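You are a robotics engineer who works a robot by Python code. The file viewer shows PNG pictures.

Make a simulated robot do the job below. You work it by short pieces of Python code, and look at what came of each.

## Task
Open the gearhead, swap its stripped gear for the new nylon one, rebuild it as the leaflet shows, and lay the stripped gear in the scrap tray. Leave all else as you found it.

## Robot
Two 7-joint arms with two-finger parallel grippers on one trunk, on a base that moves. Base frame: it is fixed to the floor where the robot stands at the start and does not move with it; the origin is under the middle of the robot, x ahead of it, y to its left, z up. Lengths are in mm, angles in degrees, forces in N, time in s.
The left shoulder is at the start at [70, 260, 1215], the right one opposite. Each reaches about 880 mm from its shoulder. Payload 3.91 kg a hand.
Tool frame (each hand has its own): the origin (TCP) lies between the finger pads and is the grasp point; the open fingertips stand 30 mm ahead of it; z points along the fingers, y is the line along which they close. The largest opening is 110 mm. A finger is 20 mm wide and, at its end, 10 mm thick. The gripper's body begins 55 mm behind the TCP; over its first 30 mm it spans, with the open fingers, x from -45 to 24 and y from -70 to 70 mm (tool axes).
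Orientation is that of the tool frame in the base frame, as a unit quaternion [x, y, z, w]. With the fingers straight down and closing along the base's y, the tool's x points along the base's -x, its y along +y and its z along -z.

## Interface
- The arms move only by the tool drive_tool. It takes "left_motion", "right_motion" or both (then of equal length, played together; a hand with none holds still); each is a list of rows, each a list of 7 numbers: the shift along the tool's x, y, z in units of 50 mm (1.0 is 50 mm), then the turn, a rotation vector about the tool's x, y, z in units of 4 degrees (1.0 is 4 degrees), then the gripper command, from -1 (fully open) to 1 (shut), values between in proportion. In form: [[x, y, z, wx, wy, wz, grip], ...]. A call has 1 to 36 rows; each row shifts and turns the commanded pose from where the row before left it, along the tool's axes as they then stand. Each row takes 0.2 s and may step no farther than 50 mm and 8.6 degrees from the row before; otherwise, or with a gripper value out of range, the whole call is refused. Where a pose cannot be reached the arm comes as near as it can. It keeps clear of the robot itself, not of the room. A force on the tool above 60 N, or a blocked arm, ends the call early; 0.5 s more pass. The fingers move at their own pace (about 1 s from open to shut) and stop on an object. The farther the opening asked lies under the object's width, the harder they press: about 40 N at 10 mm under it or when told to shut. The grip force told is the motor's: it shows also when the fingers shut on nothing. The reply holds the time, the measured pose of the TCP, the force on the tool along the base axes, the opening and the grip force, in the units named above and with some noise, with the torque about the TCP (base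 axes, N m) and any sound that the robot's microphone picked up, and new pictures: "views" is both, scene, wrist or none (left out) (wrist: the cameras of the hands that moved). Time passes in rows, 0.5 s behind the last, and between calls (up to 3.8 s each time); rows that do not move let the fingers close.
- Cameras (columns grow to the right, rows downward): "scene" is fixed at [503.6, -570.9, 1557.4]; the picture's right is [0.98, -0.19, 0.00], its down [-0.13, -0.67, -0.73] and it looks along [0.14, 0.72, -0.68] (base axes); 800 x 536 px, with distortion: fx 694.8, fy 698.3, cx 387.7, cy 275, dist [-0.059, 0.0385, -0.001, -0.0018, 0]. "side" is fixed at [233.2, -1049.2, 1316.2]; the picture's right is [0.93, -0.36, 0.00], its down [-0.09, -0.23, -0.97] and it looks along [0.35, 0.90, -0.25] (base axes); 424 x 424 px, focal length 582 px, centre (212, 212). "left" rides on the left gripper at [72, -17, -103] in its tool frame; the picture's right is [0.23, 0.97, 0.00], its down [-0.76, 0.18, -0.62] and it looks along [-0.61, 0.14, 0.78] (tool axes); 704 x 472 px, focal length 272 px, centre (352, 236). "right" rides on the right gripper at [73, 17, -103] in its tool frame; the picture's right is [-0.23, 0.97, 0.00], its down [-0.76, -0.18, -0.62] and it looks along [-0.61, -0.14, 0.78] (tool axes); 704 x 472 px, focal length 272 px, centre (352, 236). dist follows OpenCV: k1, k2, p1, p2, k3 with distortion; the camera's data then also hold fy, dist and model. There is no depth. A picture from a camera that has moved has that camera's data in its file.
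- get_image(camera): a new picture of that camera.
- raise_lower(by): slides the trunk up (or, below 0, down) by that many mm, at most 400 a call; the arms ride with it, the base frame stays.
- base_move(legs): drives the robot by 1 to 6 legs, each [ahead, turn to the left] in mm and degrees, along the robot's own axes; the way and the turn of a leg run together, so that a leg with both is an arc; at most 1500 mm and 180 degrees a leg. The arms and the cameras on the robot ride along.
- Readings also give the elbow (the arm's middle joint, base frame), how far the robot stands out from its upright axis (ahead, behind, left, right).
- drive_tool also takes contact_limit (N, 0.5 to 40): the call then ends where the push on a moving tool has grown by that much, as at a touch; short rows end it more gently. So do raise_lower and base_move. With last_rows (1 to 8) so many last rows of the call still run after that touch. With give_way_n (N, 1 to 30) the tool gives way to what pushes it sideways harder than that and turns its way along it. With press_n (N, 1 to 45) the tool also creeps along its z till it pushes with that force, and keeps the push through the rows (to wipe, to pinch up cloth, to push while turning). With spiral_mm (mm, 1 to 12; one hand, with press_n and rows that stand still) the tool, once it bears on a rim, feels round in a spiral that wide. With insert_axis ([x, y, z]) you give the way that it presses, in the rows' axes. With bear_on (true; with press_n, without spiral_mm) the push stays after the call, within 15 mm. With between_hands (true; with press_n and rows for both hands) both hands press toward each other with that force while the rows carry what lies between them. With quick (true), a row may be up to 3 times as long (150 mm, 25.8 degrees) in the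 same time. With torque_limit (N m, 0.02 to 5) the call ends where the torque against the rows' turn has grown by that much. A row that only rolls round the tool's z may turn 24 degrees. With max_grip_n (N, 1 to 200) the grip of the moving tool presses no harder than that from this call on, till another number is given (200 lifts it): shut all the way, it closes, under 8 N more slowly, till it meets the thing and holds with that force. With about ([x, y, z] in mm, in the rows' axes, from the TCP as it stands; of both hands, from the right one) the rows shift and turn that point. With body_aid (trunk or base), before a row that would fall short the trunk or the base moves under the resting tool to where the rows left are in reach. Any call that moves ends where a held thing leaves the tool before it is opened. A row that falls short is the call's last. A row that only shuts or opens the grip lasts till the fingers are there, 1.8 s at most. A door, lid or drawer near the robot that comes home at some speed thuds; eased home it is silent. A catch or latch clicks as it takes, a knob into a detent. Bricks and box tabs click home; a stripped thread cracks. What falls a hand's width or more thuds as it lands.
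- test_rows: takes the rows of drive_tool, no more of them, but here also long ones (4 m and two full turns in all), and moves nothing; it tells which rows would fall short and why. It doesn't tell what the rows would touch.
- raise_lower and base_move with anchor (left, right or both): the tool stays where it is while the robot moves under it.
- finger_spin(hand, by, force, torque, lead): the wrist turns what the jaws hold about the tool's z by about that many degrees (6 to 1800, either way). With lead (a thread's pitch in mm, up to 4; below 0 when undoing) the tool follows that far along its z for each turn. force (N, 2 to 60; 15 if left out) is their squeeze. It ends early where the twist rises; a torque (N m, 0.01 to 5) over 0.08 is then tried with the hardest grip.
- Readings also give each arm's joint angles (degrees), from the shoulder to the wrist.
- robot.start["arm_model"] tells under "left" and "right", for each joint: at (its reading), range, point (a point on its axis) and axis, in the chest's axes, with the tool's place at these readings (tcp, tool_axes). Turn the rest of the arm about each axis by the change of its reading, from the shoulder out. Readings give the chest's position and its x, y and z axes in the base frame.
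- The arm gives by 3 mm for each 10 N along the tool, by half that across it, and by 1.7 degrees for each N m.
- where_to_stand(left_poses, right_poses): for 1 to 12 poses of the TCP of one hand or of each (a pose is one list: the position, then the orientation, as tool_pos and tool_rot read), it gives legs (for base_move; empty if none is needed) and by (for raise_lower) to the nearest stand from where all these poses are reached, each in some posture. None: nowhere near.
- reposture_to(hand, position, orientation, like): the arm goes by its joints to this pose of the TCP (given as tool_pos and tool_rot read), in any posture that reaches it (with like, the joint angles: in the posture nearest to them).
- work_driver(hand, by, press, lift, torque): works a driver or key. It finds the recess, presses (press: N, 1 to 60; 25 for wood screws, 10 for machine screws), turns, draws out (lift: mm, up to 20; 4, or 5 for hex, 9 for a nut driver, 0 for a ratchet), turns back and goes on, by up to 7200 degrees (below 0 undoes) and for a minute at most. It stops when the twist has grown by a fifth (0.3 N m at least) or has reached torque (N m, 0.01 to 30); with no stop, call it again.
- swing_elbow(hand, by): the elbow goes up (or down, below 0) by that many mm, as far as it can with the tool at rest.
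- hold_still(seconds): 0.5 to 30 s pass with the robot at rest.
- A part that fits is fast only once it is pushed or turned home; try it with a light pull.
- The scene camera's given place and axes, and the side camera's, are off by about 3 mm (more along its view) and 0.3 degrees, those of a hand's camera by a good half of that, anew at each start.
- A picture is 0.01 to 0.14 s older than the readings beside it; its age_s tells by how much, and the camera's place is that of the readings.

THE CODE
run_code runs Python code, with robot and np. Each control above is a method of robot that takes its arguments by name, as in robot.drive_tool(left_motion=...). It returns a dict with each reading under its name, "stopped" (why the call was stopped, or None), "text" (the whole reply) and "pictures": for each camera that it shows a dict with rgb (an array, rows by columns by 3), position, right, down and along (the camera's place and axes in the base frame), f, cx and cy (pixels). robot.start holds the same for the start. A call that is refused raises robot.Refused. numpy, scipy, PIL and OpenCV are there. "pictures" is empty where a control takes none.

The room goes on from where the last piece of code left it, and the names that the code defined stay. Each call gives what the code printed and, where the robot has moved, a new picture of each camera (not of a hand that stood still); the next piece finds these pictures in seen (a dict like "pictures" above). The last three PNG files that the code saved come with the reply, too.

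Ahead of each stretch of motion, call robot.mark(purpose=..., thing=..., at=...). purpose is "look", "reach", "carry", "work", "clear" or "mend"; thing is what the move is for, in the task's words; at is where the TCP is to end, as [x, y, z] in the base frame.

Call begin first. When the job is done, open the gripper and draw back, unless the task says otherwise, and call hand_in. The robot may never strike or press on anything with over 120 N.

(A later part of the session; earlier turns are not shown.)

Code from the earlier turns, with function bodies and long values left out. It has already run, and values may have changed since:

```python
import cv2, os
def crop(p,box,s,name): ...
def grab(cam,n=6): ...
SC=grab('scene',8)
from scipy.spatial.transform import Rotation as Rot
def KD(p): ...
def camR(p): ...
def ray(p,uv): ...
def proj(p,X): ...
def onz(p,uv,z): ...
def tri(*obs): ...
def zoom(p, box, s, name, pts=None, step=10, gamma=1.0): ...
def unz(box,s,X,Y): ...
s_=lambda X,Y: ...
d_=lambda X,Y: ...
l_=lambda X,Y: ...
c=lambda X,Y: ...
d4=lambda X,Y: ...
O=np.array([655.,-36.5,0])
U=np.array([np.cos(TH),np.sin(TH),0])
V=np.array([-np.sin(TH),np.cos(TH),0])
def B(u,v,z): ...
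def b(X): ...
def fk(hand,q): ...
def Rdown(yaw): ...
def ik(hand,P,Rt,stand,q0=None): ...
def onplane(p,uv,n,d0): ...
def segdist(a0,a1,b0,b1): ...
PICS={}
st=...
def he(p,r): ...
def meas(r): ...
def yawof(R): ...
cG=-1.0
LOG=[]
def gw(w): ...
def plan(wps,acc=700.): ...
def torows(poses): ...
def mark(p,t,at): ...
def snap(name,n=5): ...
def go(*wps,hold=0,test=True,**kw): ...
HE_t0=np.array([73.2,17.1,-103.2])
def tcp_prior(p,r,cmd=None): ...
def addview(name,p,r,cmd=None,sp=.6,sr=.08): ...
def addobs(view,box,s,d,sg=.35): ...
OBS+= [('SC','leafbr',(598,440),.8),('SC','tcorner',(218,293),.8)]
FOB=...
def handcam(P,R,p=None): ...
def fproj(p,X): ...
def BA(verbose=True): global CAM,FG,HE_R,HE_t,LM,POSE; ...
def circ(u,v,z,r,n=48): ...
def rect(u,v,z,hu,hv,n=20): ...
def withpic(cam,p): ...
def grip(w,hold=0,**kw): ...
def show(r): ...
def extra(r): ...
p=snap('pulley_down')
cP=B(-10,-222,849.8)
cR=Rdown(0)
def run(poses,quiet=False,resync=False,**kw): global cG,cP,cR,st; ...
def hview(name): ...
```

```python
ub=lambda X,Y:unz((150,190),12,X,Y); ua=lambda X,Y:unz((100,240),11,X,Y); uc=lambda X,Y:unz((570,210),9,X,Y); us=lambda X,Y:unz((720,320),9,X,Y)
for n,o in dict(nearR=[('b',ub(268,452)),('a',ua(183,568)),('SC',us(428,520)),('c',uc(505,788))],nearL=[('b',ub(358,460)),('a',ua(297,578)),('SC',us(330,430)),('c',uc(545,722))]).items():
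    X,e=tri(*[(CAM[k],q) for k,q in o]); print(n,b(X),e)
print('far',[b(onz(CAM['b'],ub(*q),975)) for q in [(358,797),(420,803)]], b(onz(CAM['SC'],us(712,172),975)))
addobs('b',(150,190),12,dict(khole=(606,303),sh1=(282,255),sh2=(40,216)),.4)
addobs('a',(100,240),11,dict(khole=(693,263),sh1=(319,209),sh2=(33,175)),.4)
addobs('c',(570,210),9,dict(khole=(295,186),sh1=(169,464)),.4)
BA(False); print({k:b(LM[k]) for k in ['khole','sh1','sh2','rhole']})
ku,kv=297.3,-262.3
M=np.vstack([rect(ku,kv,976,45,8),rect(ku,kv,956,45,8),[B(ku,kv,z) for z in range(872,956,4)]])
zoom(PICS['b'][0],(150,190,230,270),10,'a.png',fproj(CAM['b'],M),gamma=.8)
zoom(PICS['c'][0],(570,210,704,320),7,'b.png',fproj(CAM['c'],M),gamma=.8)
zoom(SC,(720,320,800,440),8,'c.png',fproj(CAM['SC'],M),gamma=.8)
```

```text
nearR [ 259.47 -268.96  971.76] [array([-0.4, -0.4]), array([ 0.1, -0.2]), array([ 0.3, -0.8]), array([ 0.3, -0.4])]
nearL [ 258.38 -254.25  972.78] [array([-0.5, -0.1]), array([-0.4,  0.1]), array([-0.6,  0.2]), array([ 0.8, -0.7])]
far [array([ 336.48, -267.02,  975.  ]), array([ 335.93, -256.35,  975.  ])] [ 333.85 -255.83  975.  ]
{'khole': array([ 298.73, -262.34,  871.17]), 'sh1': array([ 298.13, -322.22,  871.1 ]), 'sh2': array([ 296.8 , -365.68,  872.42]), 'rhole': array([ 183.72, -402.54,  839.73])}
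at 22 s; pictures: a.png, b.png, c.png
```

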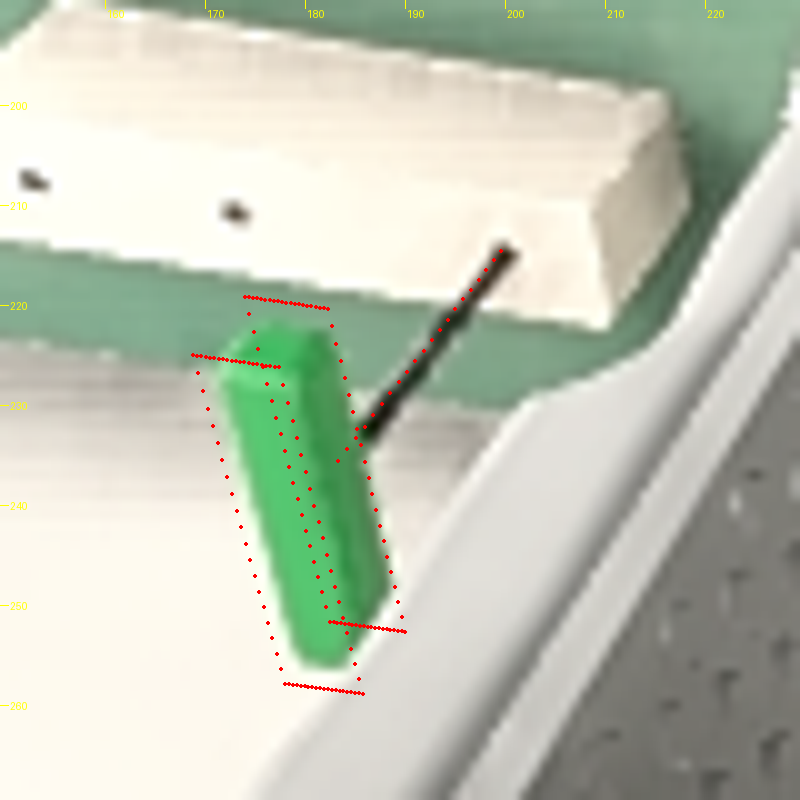

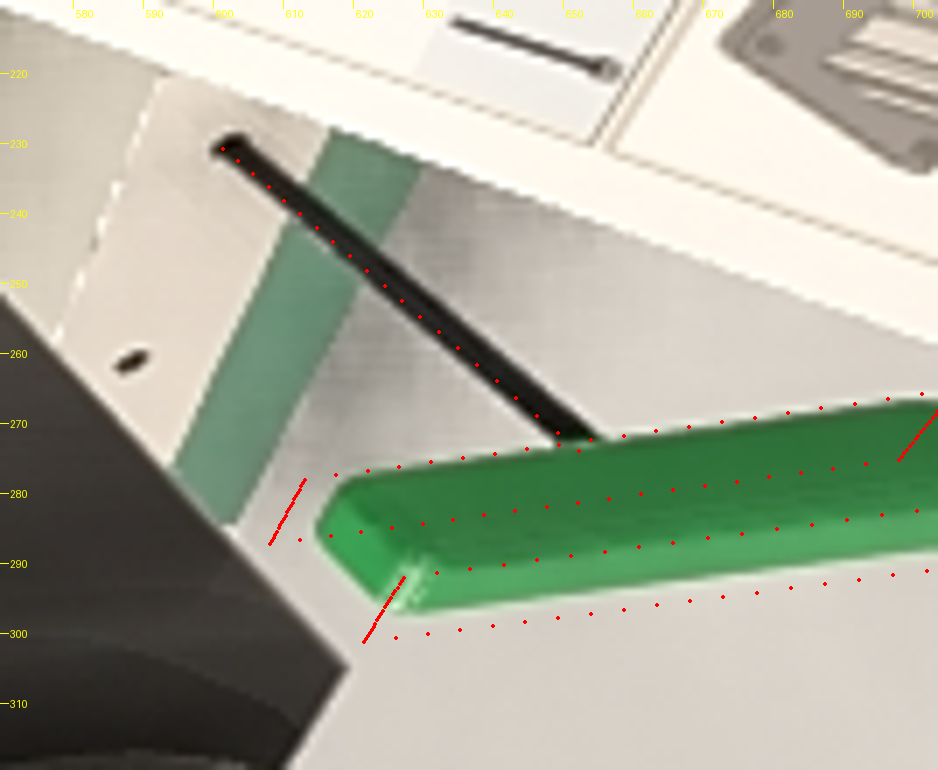

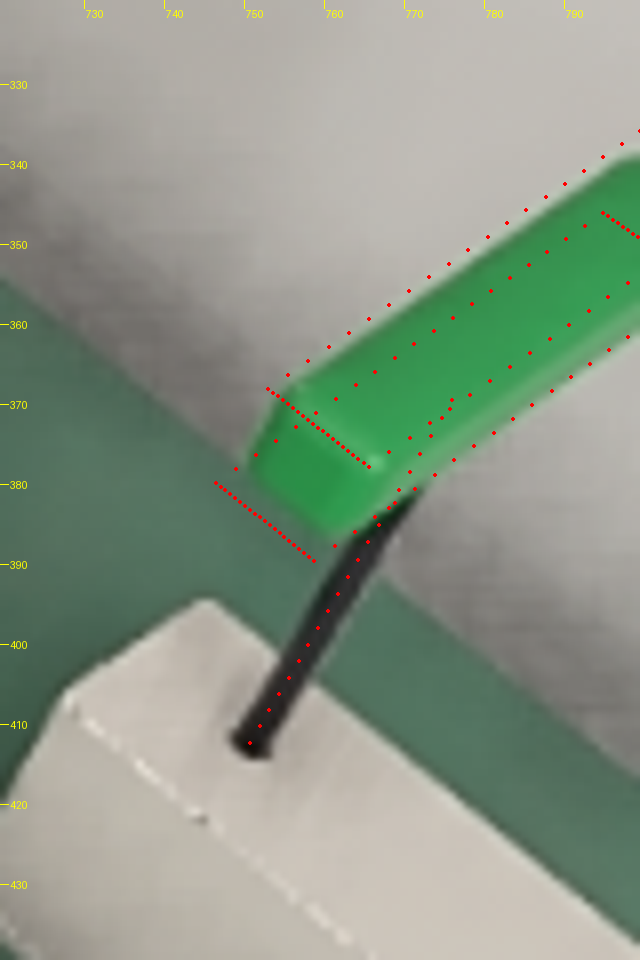

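```python
PULLEY=(-10,-222,849.8)
mark('clear','pulley',(-10,-222,900))
r=grip(48,quiet=True); p=snap('pulley_rel')
mark('reach','hex key',(298.5,-262,1020))
r=go(dict(p=(-10,-222,915),r=40,v=150),dict(p=(190,-275,1030),yaw=-82,w=40,r=50),dict(p=(298.5,-262,1020),yaw=-90))
p=snap('key_pre'); zoom(p,(200,0,500,300),4.5,'a.png',gamma=.8)
```

```text
t=27.0 stop=None uvz [ 299.99 -259.61 1020.8 ] yaw -89.7 tilt [0.04 0.23] F [-0.02 -0.32  0.3 ] M [ 0.   -0.02 -0.02] w 40.1 g 0.0 q [  87.   50. -111.   54.  -70.   12.  -59.]
   rows 16 meas-cmd [1.49 2.39 0.8 ] rot [ 0.23 -0.04  0.26] cmd [ 298.5 -262.  1020. ]
at 27 s; pictures: scene, right, side, a.png
```

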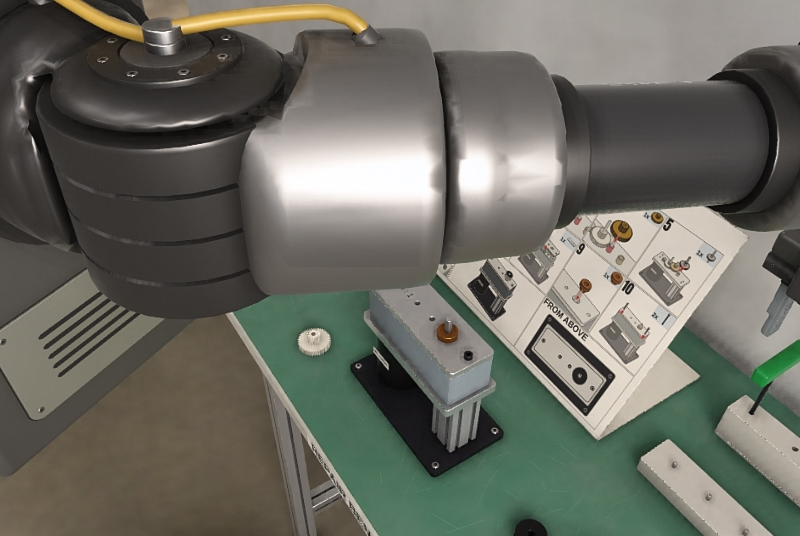

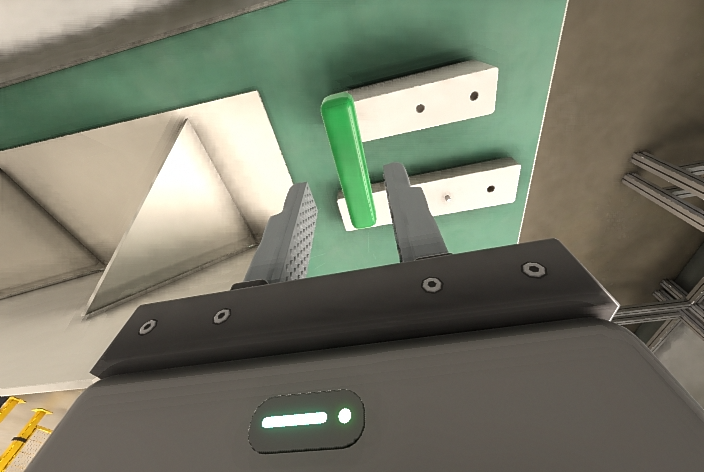

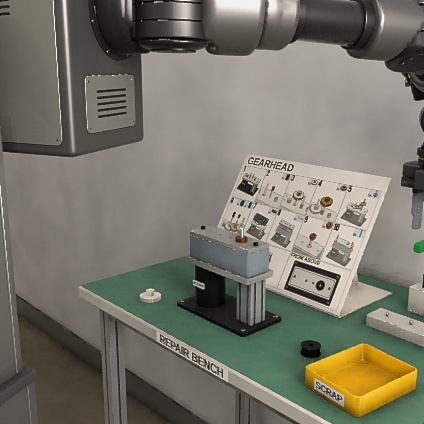

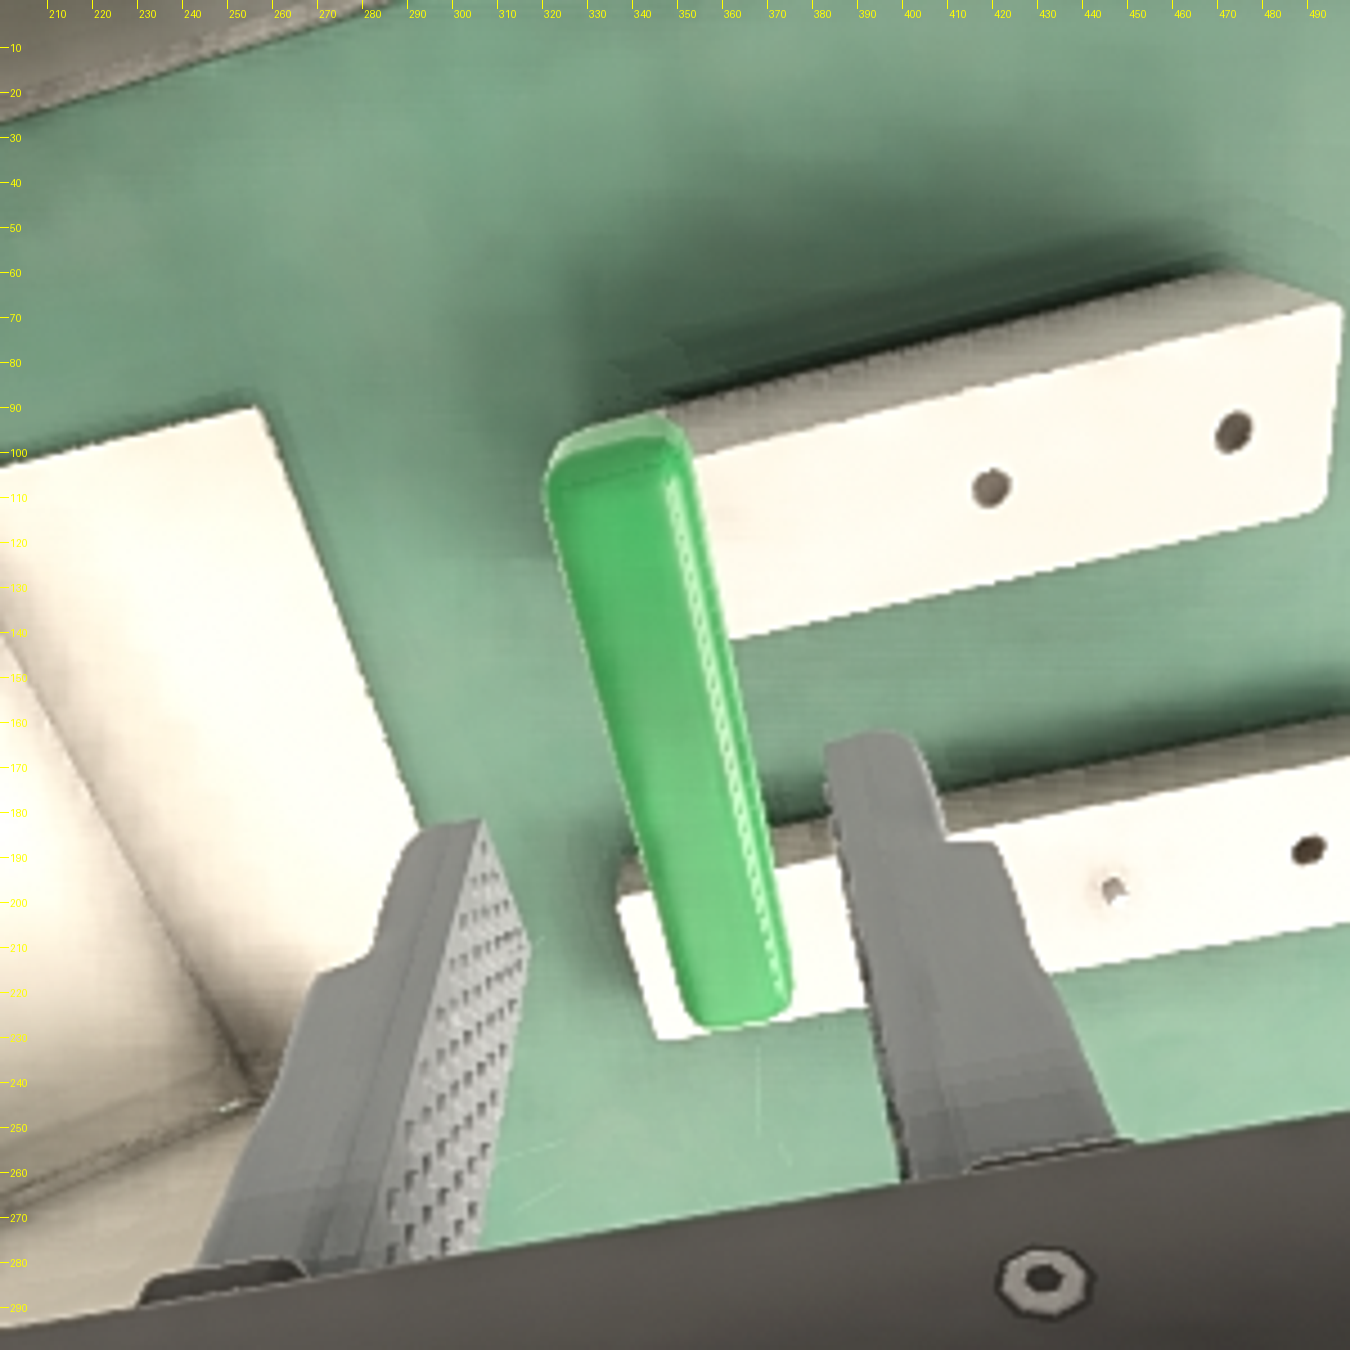

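```python
addview('key_pre',*PICS['key_pre'][:2])
addobs('key_pre',(200,0),4.5,dict(sh1=(992,487),sh2=(1234,431),rhole=(1308,850),pin3=(1114,889)),.3)
FOB+=[('key_pre','key_pre',(1,1),unz((200,0),4.5,824,745),.4),('key_pre','key_pre',(1,-1),unz((200,0),4.5,483,818),.4),('key_pre','key_pre',(-1,-1),unz((200,0),4.5,533,945),.5)]
BA()
cam=CAM['key_pre']; k_=lambda X,Y:unz((200,0),4.5,X,Y)
print('left edge',[b(onz(cam,k_(*q),972)) for q in [(550,520),(620,770),(685,990)]])
print('right edge',[b(onz(cam,k_(*q),956)) for q in [(697,490),(745,720),(791,960)]])
print('far end bottom',b(onz(cam,k_(608,423),956)),'near end top',b(onz(cam,k_(745,1027),972)))
```

```text
rms 0.568900363719636 HE [  70.97   18.41 -103.15] [0.05 0.13 0.2 ] finger [ 9.63  0.64 29.96]
  R0 [ 0. -0.  0.  0. -0.  0.] [-322.14    0.25 1140.26]
  a [-0.34  0.25  0.13  0.01  0.01  0.04] [ -54.21   33.32 1140.32]
  b [ 0.24 -0.3   0.23 -0.02 -0.03  0.05] [ -54.48   34.37 1304.63]
  c [-0.    0.36 -0.26  0.01  0.   -0.05] [  -0.26  -37.91 1061.26]
  SC [-0.36  1.27 -5.47  0.09  0.1  -0.09] 
  SD [-0.05  0.99 -0.14 -0.14  0.06 -0.03] 
  L0 [ 2.03 -1.33 -0.72 -0.04 -0.05  0.22] 
  key_pre [-0.06 -0.24  0.07 -0.01  0.   -0.01] [ 298.97 -259.47 1020.84]
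  b1 [-45.59  89.18 830.02] []
  b2 [-45.65 -90.58 829.52] []
  b3 [ 44.53 -90.27 828.76] []
  gear [-73.2  163.62 841.02] []
  holeA [ -0.33  21.94 981.3 ] []
  holeB [ -0.35  -7.68 981.59] [('SC', [0.6, 0.3])]
  khole [ 299.03 -261.86  871.04] []
  leafbr [ 146.15 -169.44  821.81] []
  pin1 [ 183.96 -249.98  845.87] []
  pin2 [ 184.18 -300.2   845.49] []
  pin3 [ 184.55 -350.59  844.27] []
  rhole [ 183.27 -400.79  840.8 ] []
  screw1 [ -0.5   74.11 986.64] []
  screw2 [ -0.71 -75.48 986.25] []
  sh1 [ 298.37 -321.49  871.08] []
  sh2 [ 298.31 -366.21  871.11] []
  shaft [  -0.63  -38.04 1006.89] []
  tcorner [-146.26  337.75  815.3 ] []
finger res  [-0.2 -0.6  0.3  0.8 -0.8  0.1  0.4  1.2  0.3 -0.4  2.7 -0.4  0.7 -0.2  0.   1.7  0.3 -2.  -1.  -1.  -0.5  0.7  0.4  0.4 -0.3 -0.5 -0.4 -0.5 -1.   1.4]
left edge [array([ 334.69, -253.18,  972.  ]), array([ 302.35, -253.22,  972.  ]), array([ 265.42, -253.77,  972.  ])]
right edge [array([ 330.34, -269.97,  956.  ]), array([ 298.78, -270.1 ,  956.  ]), array([ 256.5 , -269.62,  956.  ])]
far end bottom [ 340.31 -260.86  956.  ] near end top [ 256.53 -261.33  972.  ]
at 27 s; pictures: none, as the robot has not moved
```

```python
cP=POSE['key_pre'][0].copy(); cR=Rot.from_matrix(np.array([cR,POSE['key_pre'][1]])).mean().as_matrix(); print(yawof(cR),np.degrees([cR[:,2]@U,cR[:,2]@V]))
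mark('reach','hex key',(298.6,-261.7,964))
r=go(dict(p=(298.6,-261.7,964),yaw=-90,v=130))
p=snap('key_open')
r=grip(0)
p=snap('key_grip'); zoom(p,(220,20,500,300),4.5,'a.png',gamma=.8)
```

```text
-89.88462747210892 [0.02 0.1 ]
t=28.3 stop=None uvz [ 299.83 -262.76  962.3 ] yaw -90.2 tilt [0.04 0.23] F [ 1.12  0.96 -0.4 ] M [-0.03 -0.01  0.01] w 40.1 g 0.0 q [  80.   46. -111.   47.  -64.   14.  -61.]
   rows 4 meas-cmd [ 1.23 -1.06 -1.7 ] rot [ 0.23 -0.04 -0.21] cmd [ 298.6 -261.7  964. ]
t=29.0 stop=None uvz [ 300.02 -262.84  961.9 ] yaw -90.2 tilt [0.04 0.23] F [-0.04 -0.3   0.13] M [-0.04 -0.01 -0.01] w 17.4 g 39.7 q [  80.   46. -111.   47.  -64.   14.  -61.]
   rows 1 meas-cmd [ 1.42 -1.14 -2.1 ] rot [ 0.23 -0.04 -0.21] cmd [ 298.6 -261.7  964. ]
at 29 s; pictures: scene, right, side, a.png
```

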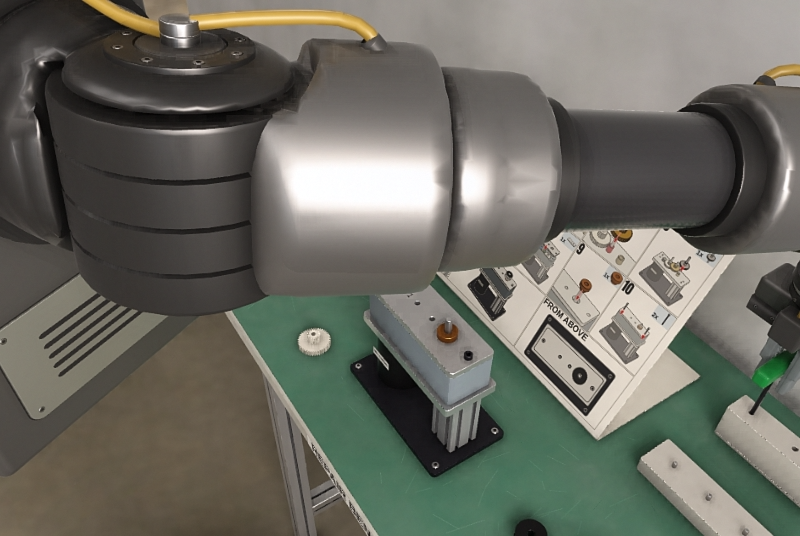

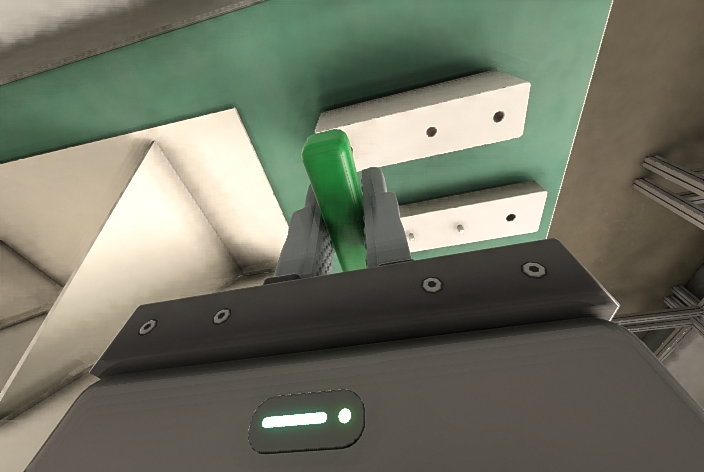

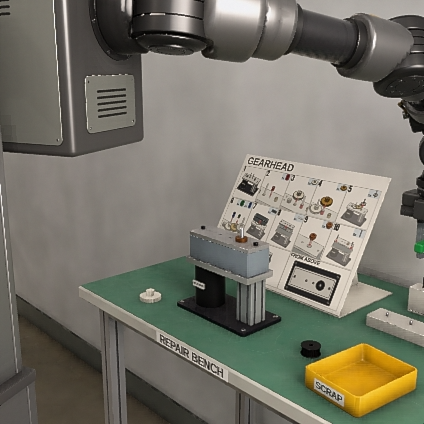

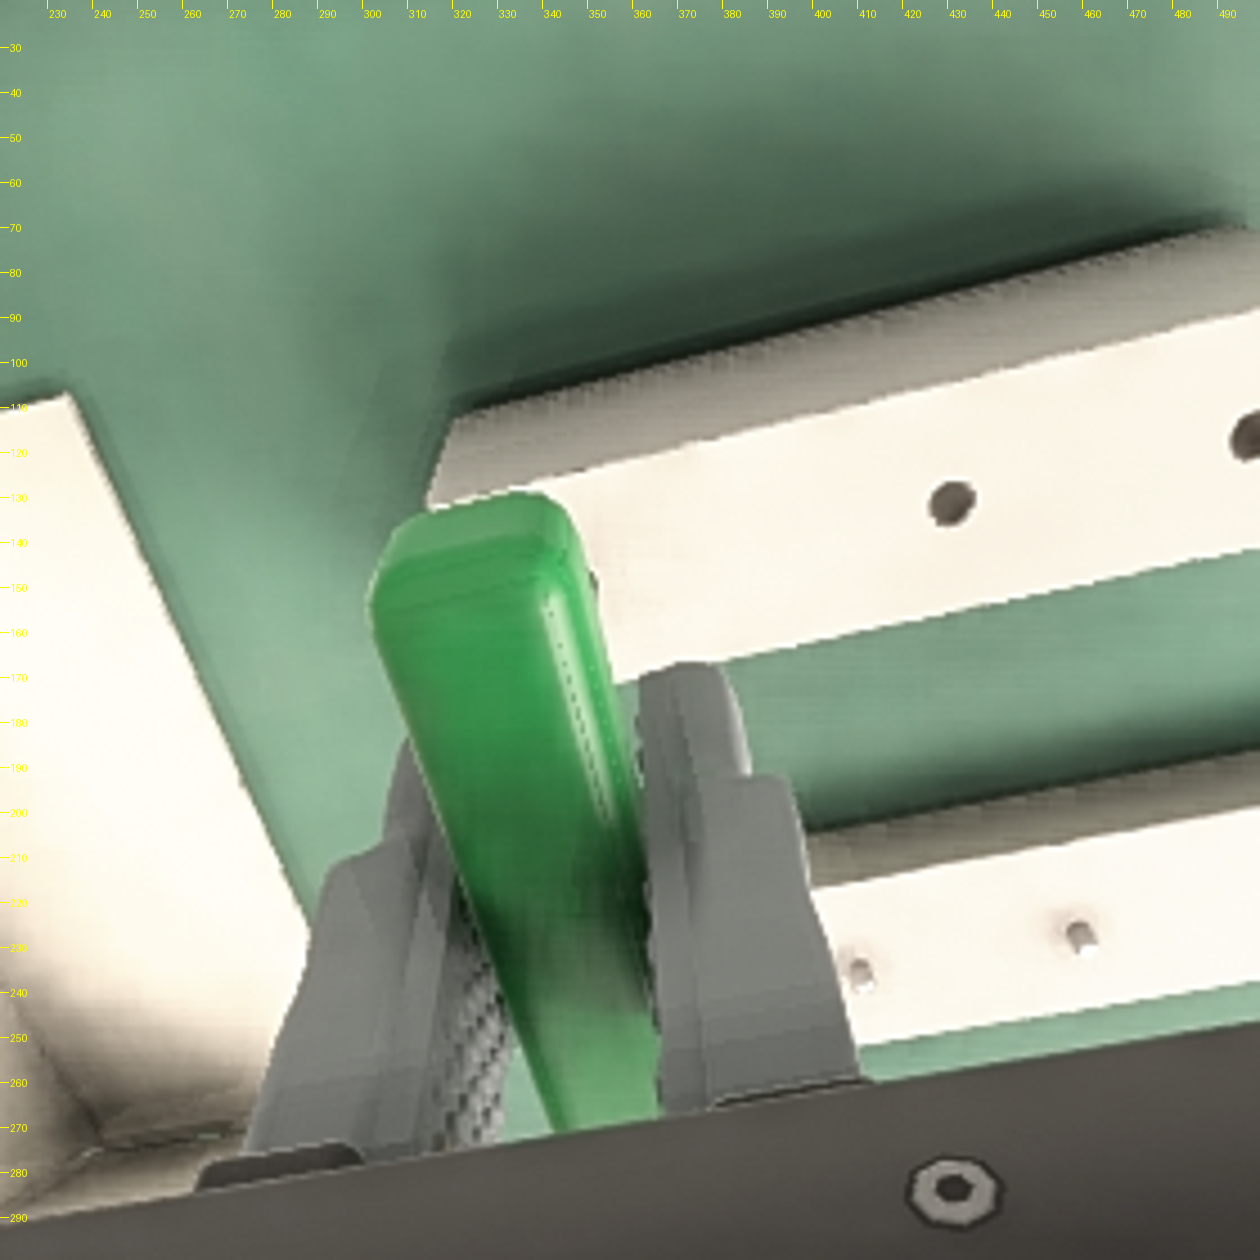

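```python
def blob(p,uv,rad,dark=True):
    g=cv2.cvtColor(p['rgb'],cv2.COLOR_RGB2GRAY).astype(float); x0,y0=uv
    for it in range(4):
        Y,X=np.mgrid[int(y0-rad-2):int(y0+rad+3),int(x0-rad-2):int(x0+rad+3)]; a=g[Y,X]; rr=np.hypot(X-x0,Y-y0); m=rr<=rad
        bg=np.median(a[(rr>rad-1)&(rr<=rad+1)]); d=(bg-a) if dark else (a-bg); lv=np.percentile(d[m],90)
        w=np.clip((d/lv-.25)/.5,0,1)*m; x0,y0=(w*X).sum()/w.sum(),(w*Y).sum()/w.sum()
    return np.array([x0,y0])
pg=PICS['key_grip'][0]; pp=PICS['key_pre'][0]
addview('key_grip',*PICS['key_grip'][:2],sp=3)
for k,q in dict(sh1=(431,131),sh2=(499,117),rhole=(511,217)).items(): OBS.append(('key_grip',k,blob(pg,q,9),.2)); print(k,OBS[-1][2])
OBS=[o for o in OBS if not(o[0]=='key_pre' and o[1] in('sh1','sh2','rhole'))]
for k,q in dict(sh1=(420,108),sh2=(474,95),rhole=(490,188)).items(): OBS.append(('key_pre',k,blob(pp,q,8),.2)); print(k,OBS[-1][2])
addobs('key_grip',(220,20),4.5,dict(pin2=(862,972),pin3=(1082,936)),.5)
BA(False)
for k in ('key_pre','key_grip'): print(k,b(POSE[k][0]),yawof(POSE[k][1]),'reading',b(meas(PICS[k][1])[0]),'camdata',b(PICS[k][0]['position']-POSE[k][1]@HE_t0))
print({k:b(LM[k]) for k in ['khole','sh1','sh2','rhole','pin1','pin2','pin3']})
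```

```text
sh1 [431.07 131.39]
sh2 [498.1  116.27]
rhole [510.32 217.11]
sh1 [419.82 108.07]
sh2 [473.66  95.66]
rhole [490.32 188.48]
key_pre [ 298.92 -259.43 1020.88] -89.77521699294054 reading [ 299.99 -259.61 1020.8 ] camdata [ 297.34 -258.56 1020.72]
key_grip [ 300.05 -262.68  963.19] -90.16942114998665 reading [ 300.02 -262.84  961.9 ] camdata [ 298.86 -262.69  963.13]
{'khole': array([ 299.03, -261.91,  871.04]), 'sh1': array([ 298.11, -321.25,  871.34]), 'sh2': array([ 298.04, -366.04,  871.38]), 'rhole': array([ 183.14, -400.78,  841.04]), 'pin1': array([ 184.04, -250.09,  845.77]), 'pin2': array([ 184.71, -300.67,  844.9 ]), 'pin3': array([ 184.43, -350.53,  844.51])}
at 29 s; pictures: none, as the robot has not moved
```

```python
KEYPOSE=(b(POSE['key_grip'][0]),yawof(POSE['key_grip'][1])); KEYCMD=(298.6,-261.7,964)
mark('carry','hex key',(-0.5+1.2,74.1,1140))
r=go(dict(p=(298.6,-261.7,1016),v=90),dict(p=(298.6,-261.7,1045),r=25),dict(p=(130,-240,1140),r=90),dict(p=(0.7,74.1,1160),r=18),dict(p=(0.7,74.1,1140),v=80))
p=snap('key_s1'); zoom(p,(280,90,420,230),8,'a.png',gamma=.8)
SC1=grab('scene',5);SD1=grab('side',5)
zoom(SC1,(360,200,430,300),11,'b.png',gamma=.8); zoom(SD1,(175,150,235,245),12,'c.png',gamma=.8)
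```

```text
t=33.3 stop=None uvz [   0.51   73.43 1139.4 ] yaw -90.2 tilt [-0.07  0.25] F [-0.08  0.35 -0.5 ] M [ 0.02 -0.01  0.  ] w 17.4 g 39.6 q [ 109.   20. -111.  124.  -68.    7.   36.]
   rows 19 meas-cmd [-0.19 -0.67 -0.6 ] rot [ 0.25  0.07 -0.21] cmd [   0.7   74.1 1140. ]
at 33 s; pictures: scene, right, side, a.png, b.png, c.png
```

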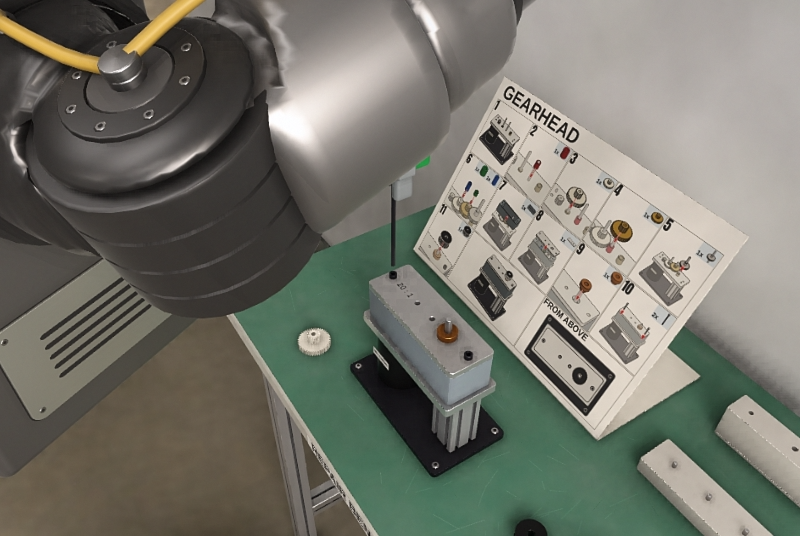

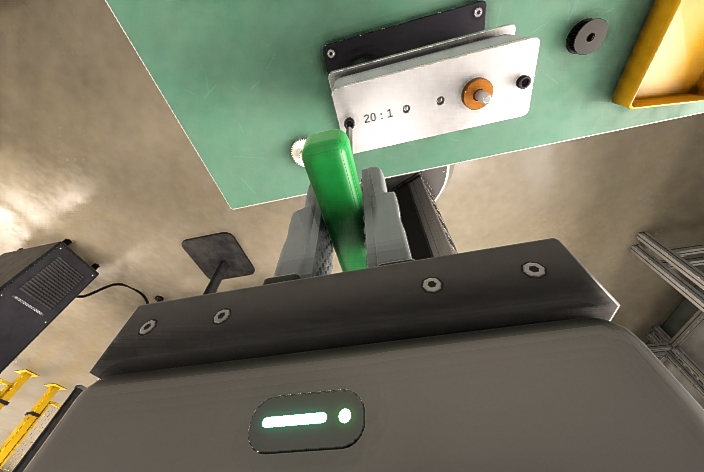

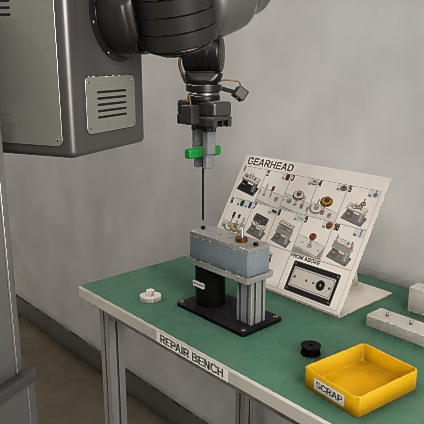

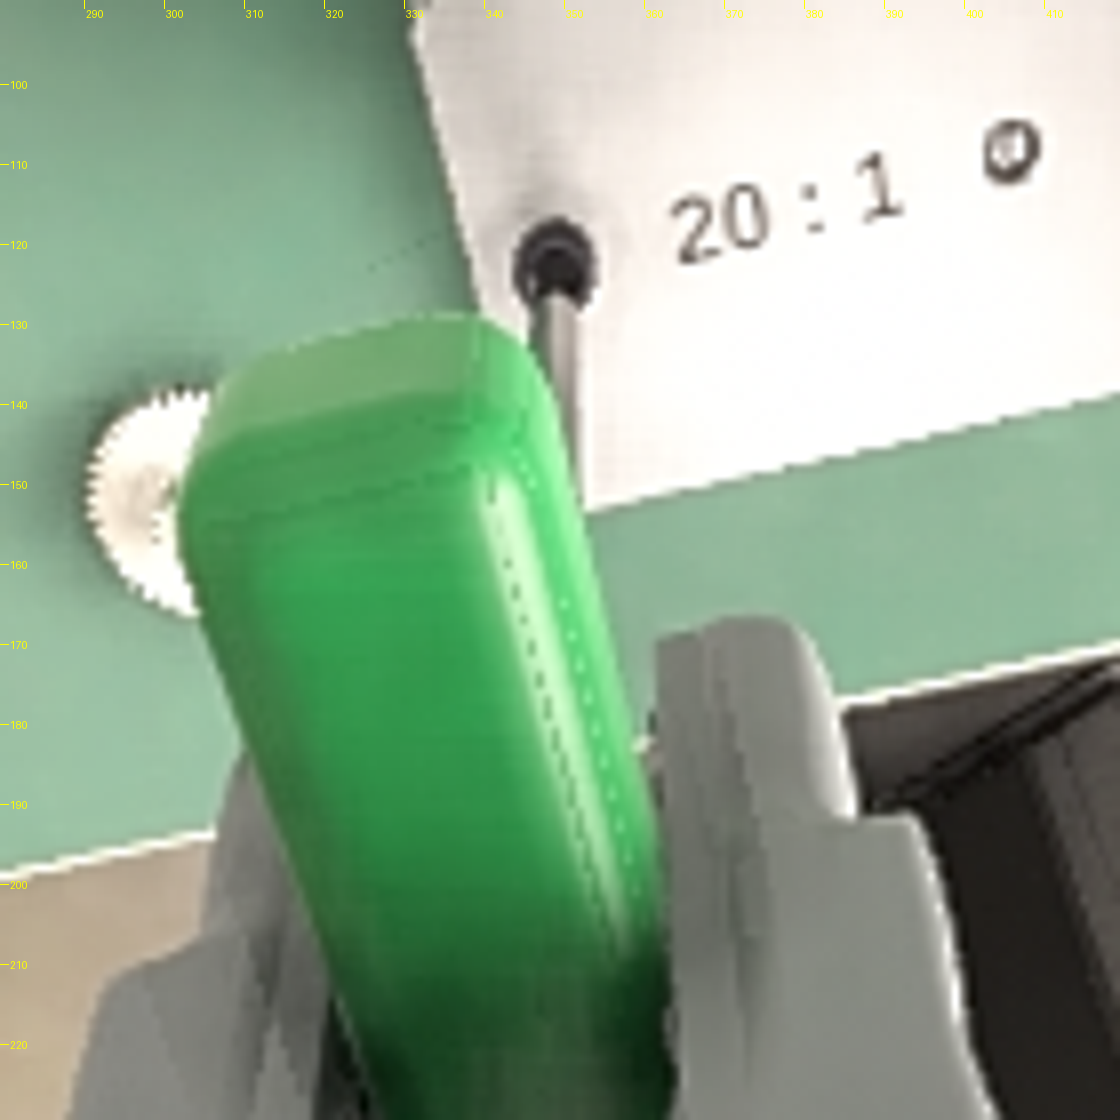

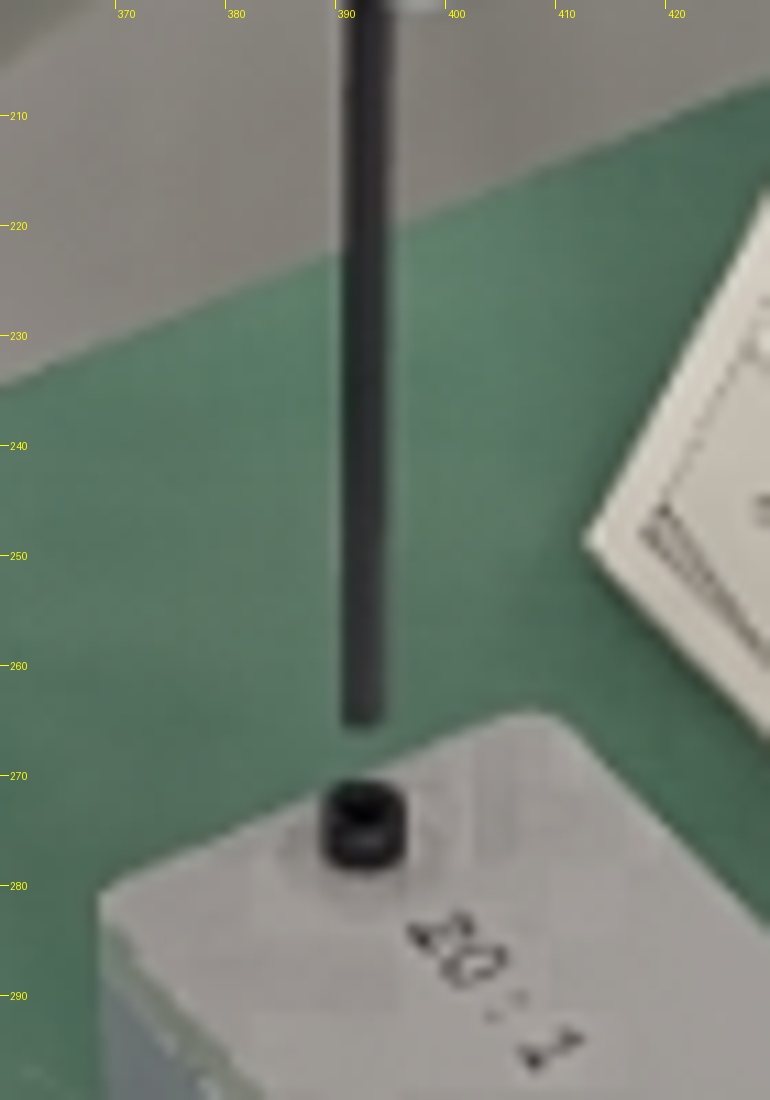

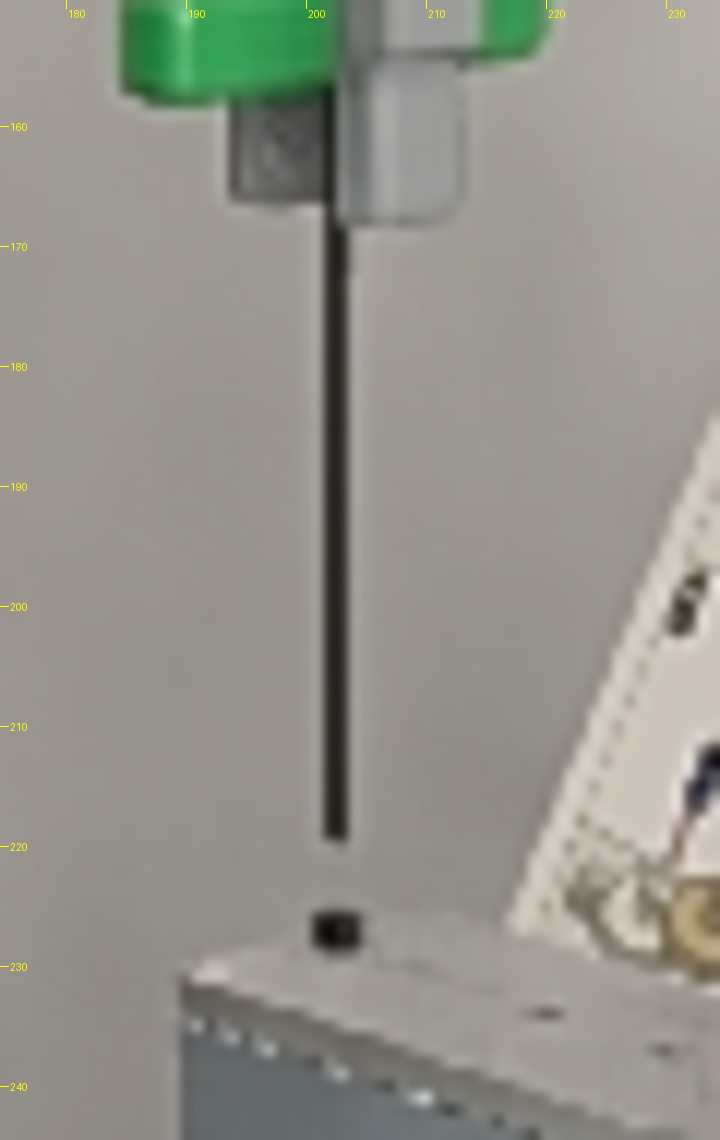

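```python
addview('key_s1',*PICS['key_s1'][:2],sp=.8)
pk=PICS['key_s1'][0]
for k,q,rad in [('holeA',(405.5,108),6.5),('holeB',(440.5,100.5),6.5)]: OBS.append(('key_s1',k,blob(pk,q,rad),.4)); print(k,OBS[-1][2])
X,e=tri((CAM['SC'],unz((360,200),11,363,716)),(CAM['SD'],unz((175,150),12,336,838))); print('tip',b(X),e)
print('tip in hand cam',b(onz(hview('key_s1'),unz((280,90),8,558,305),X[2])),'screw',b(onz(hview('key_s1'),unz((280,90),8,555,272),986.4)))
TIPL=1139.5-X[2]; print(TIPL)
mark('work','cover screw',(0.7,74.3,986.4+TIPL))
r=go(dict(p=(0.7,74.4,986.4+5+TIPL),v=60))
r=robot.work_driver(hand='right',by=-1080,press=10,lift=5); st=r; show(r); extra(r)
cP,cR=meas(r)
p=snap('key_s1b'); zoom(p,(280,90,420,230),8,'a.png',gamma=.8)
SC1=grab('scene',5);SD1=grab('side',5)
zoom(SC1,(360,200,430,300),11,'b.png',gamma=.8); zoom(SD1,(175,150,235,245),12,'c.png',gamma=.8)
```

```text
holeA [405.97 108.53]
holeB [440.1  100.28]
tip [  -0.36   73.9  1000.53] [array([0., 0.]), array([-0., -0.])]
tip in hand cam [   0.03   74.3  1000.53] screw [ -0.52  74.92 986.4 ]
138.96579385146765
t=34.1 stop=None uvz [   0.62   73.71 1130.2 ] yaw -90.2 tilt [-0.07  0.25] F [-0.61 -0.19 -0.2 ] M [0.04 0.02 0.01] w 17.4 g 40.4 q [ 108.   20. -112.  124.  -68.    5.   36.]
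   rows 2 meas-cmd [-0.08 -0.69 -0.17] rot [ 0.25  0.07 -0.21] cmd [   0.7    74.4  1130.37]
t=97.5 stop=None uvz [  -1.51   74.86 1133.4 ] yaw 79.1 tilt [-0.66  0.19] F [ 0.52 -0.31 -0.7 ] M [0.01 0.04 0.  ] w 17.4 g 40.0 q [ 107.   20. -111.  124.  -68.    6. -133.]
   TEXT ['turned: -827.0']
at 97 s; pictures: scene, right, side, a.png, b.png, c.png
```

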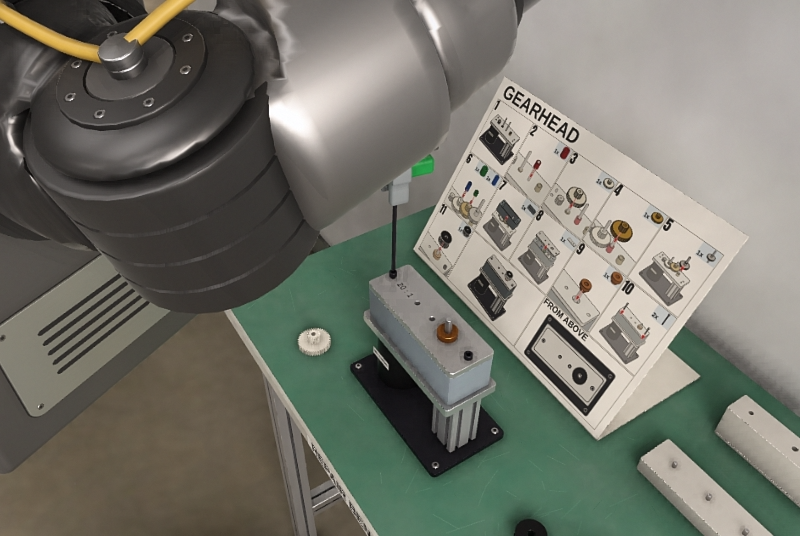

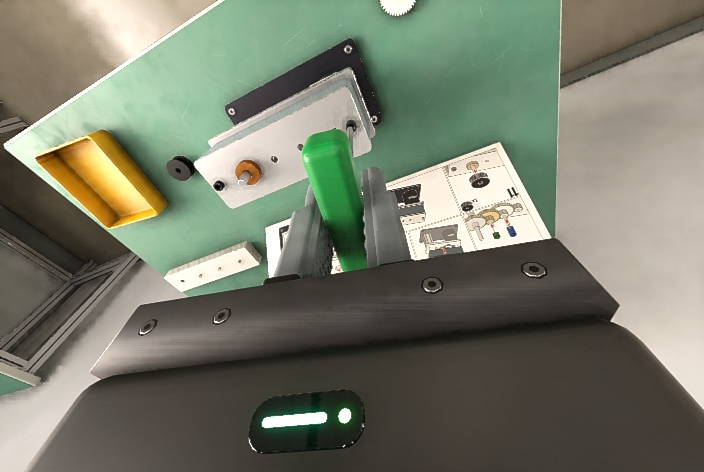

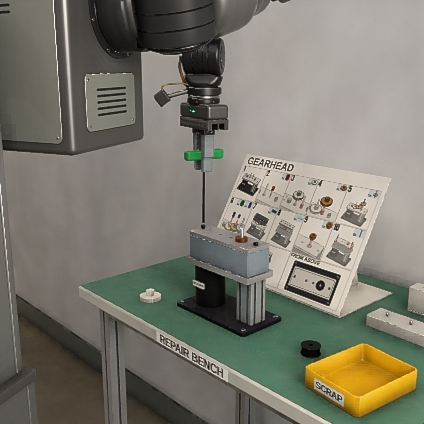

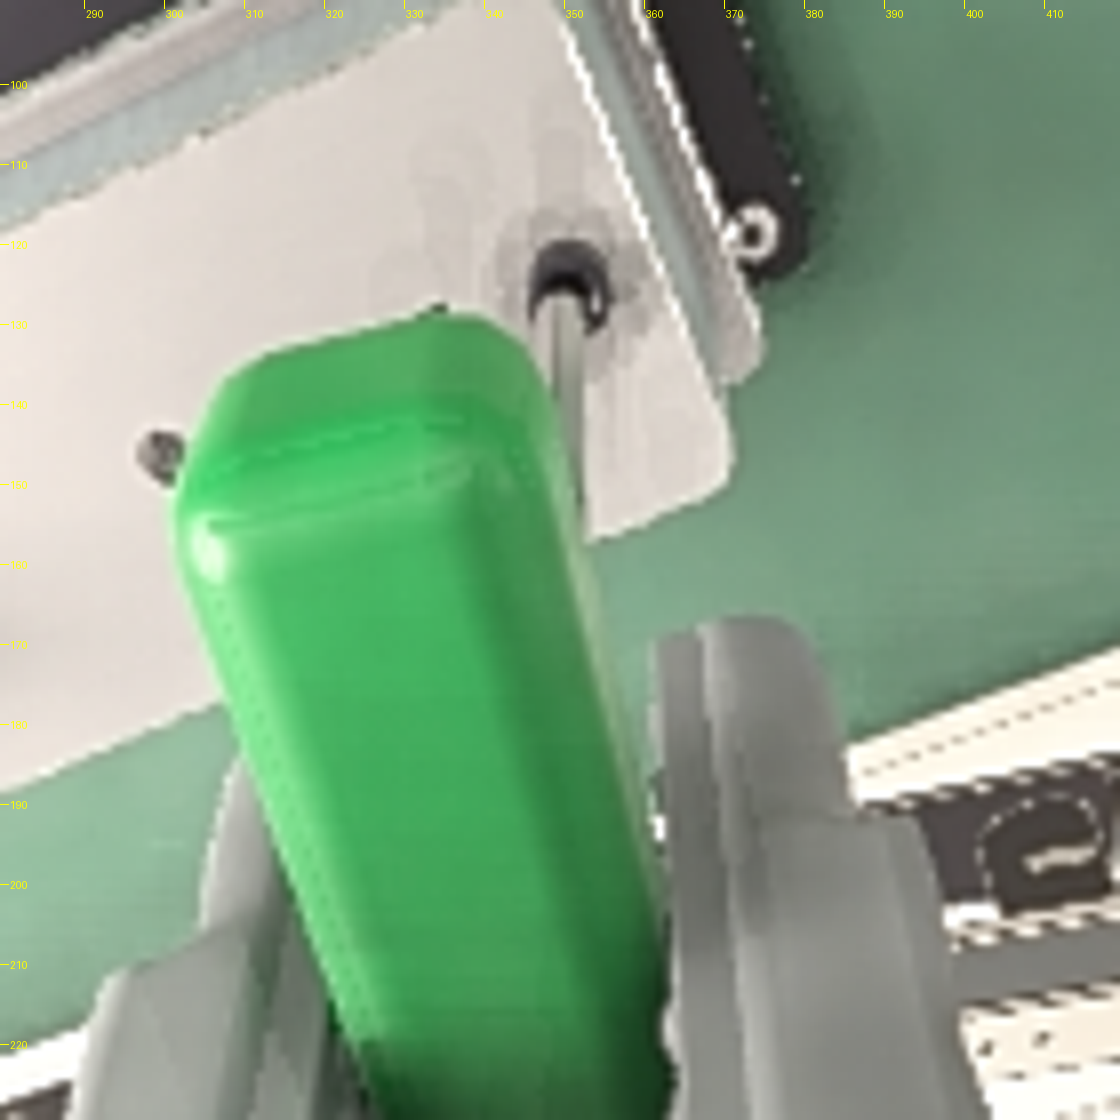

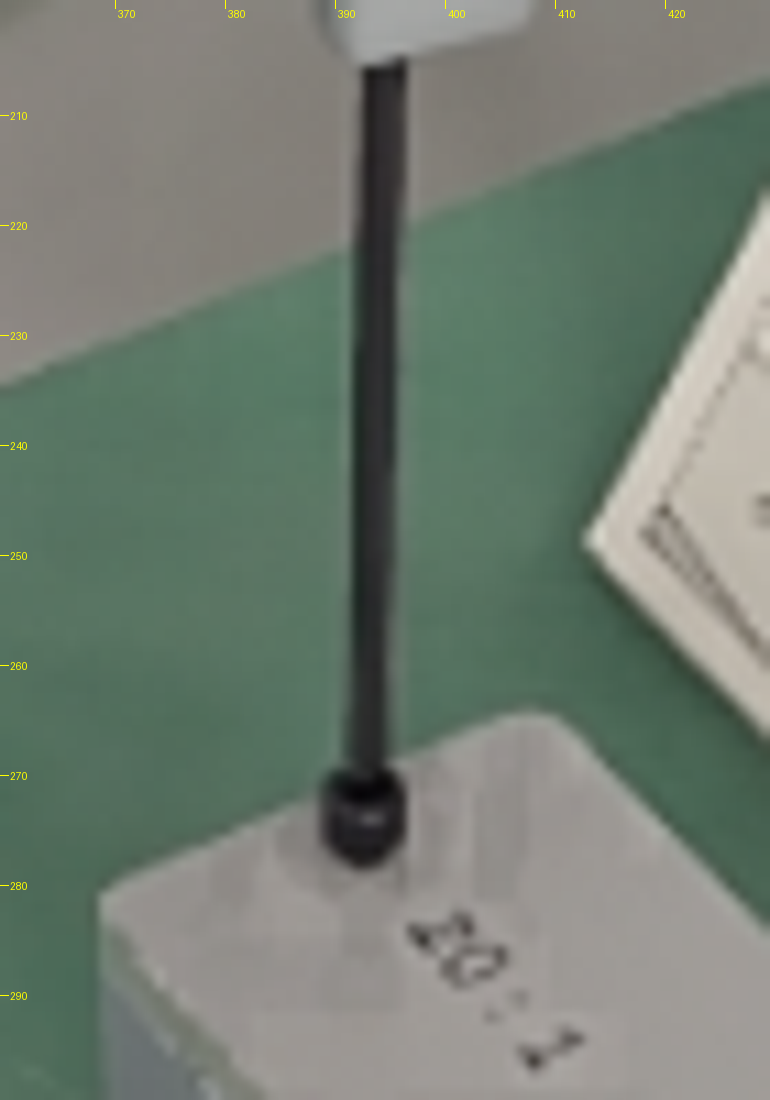

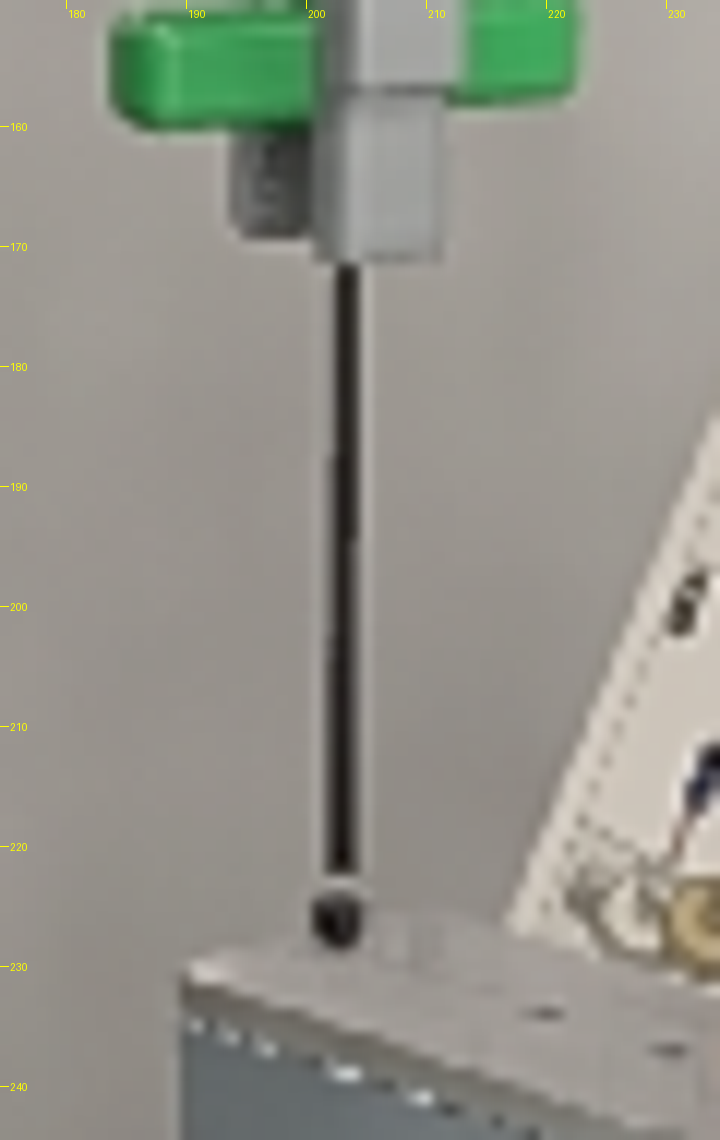

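```python
mark('carry','hex key',(0.5,-75.3,1131))
z0=b(cP)
wps=[dict(p=(z0[0],z0[1],1160),v=90,r=10,yaw=70),dict(p=(0.5,-75.2,1160),yaw=-88,r=8),dict(p=(0.5,-75.2,1132),yaw=-90,v=80)]
ps=plan(wps); print(len(ps),robot.test_rows(right_motion=torows(ps))['text'])
r=go(*wps)
p=snap('key_s2'); zoom(p,(280,90,420,230),8,'a.png',gamma=.8)
SC1=grab('scene',5);SD1=grab('side',5)
zoom(SC1,(435,290,505,380),11,'b.png',gamma=.8); zoom(SD1,(225,165,285,260),12,'c.png',gamma=.8)
```

```text
24 every row is in reach
t=102.7 stop=None uvz [   2.17  -74.26 1132.7 ] yaw -90.2 tilt [-0.09 -0.45] F [ 0.09 -0.04 -0.9 ] M [0.02 0.02 0.  ] w 17.4 g 39.5 q [ 111.   43. -116.  142.  -71.    1.   30.]
   rows 24 meas-cmd [1.67 0.94 0.7 ] rot [-0.45  0.08 -0.21] cmd [   0.5  -75.2 1132. ]
at 103 s; pictures: scene, right, side, a.png, b.png, c.png
```

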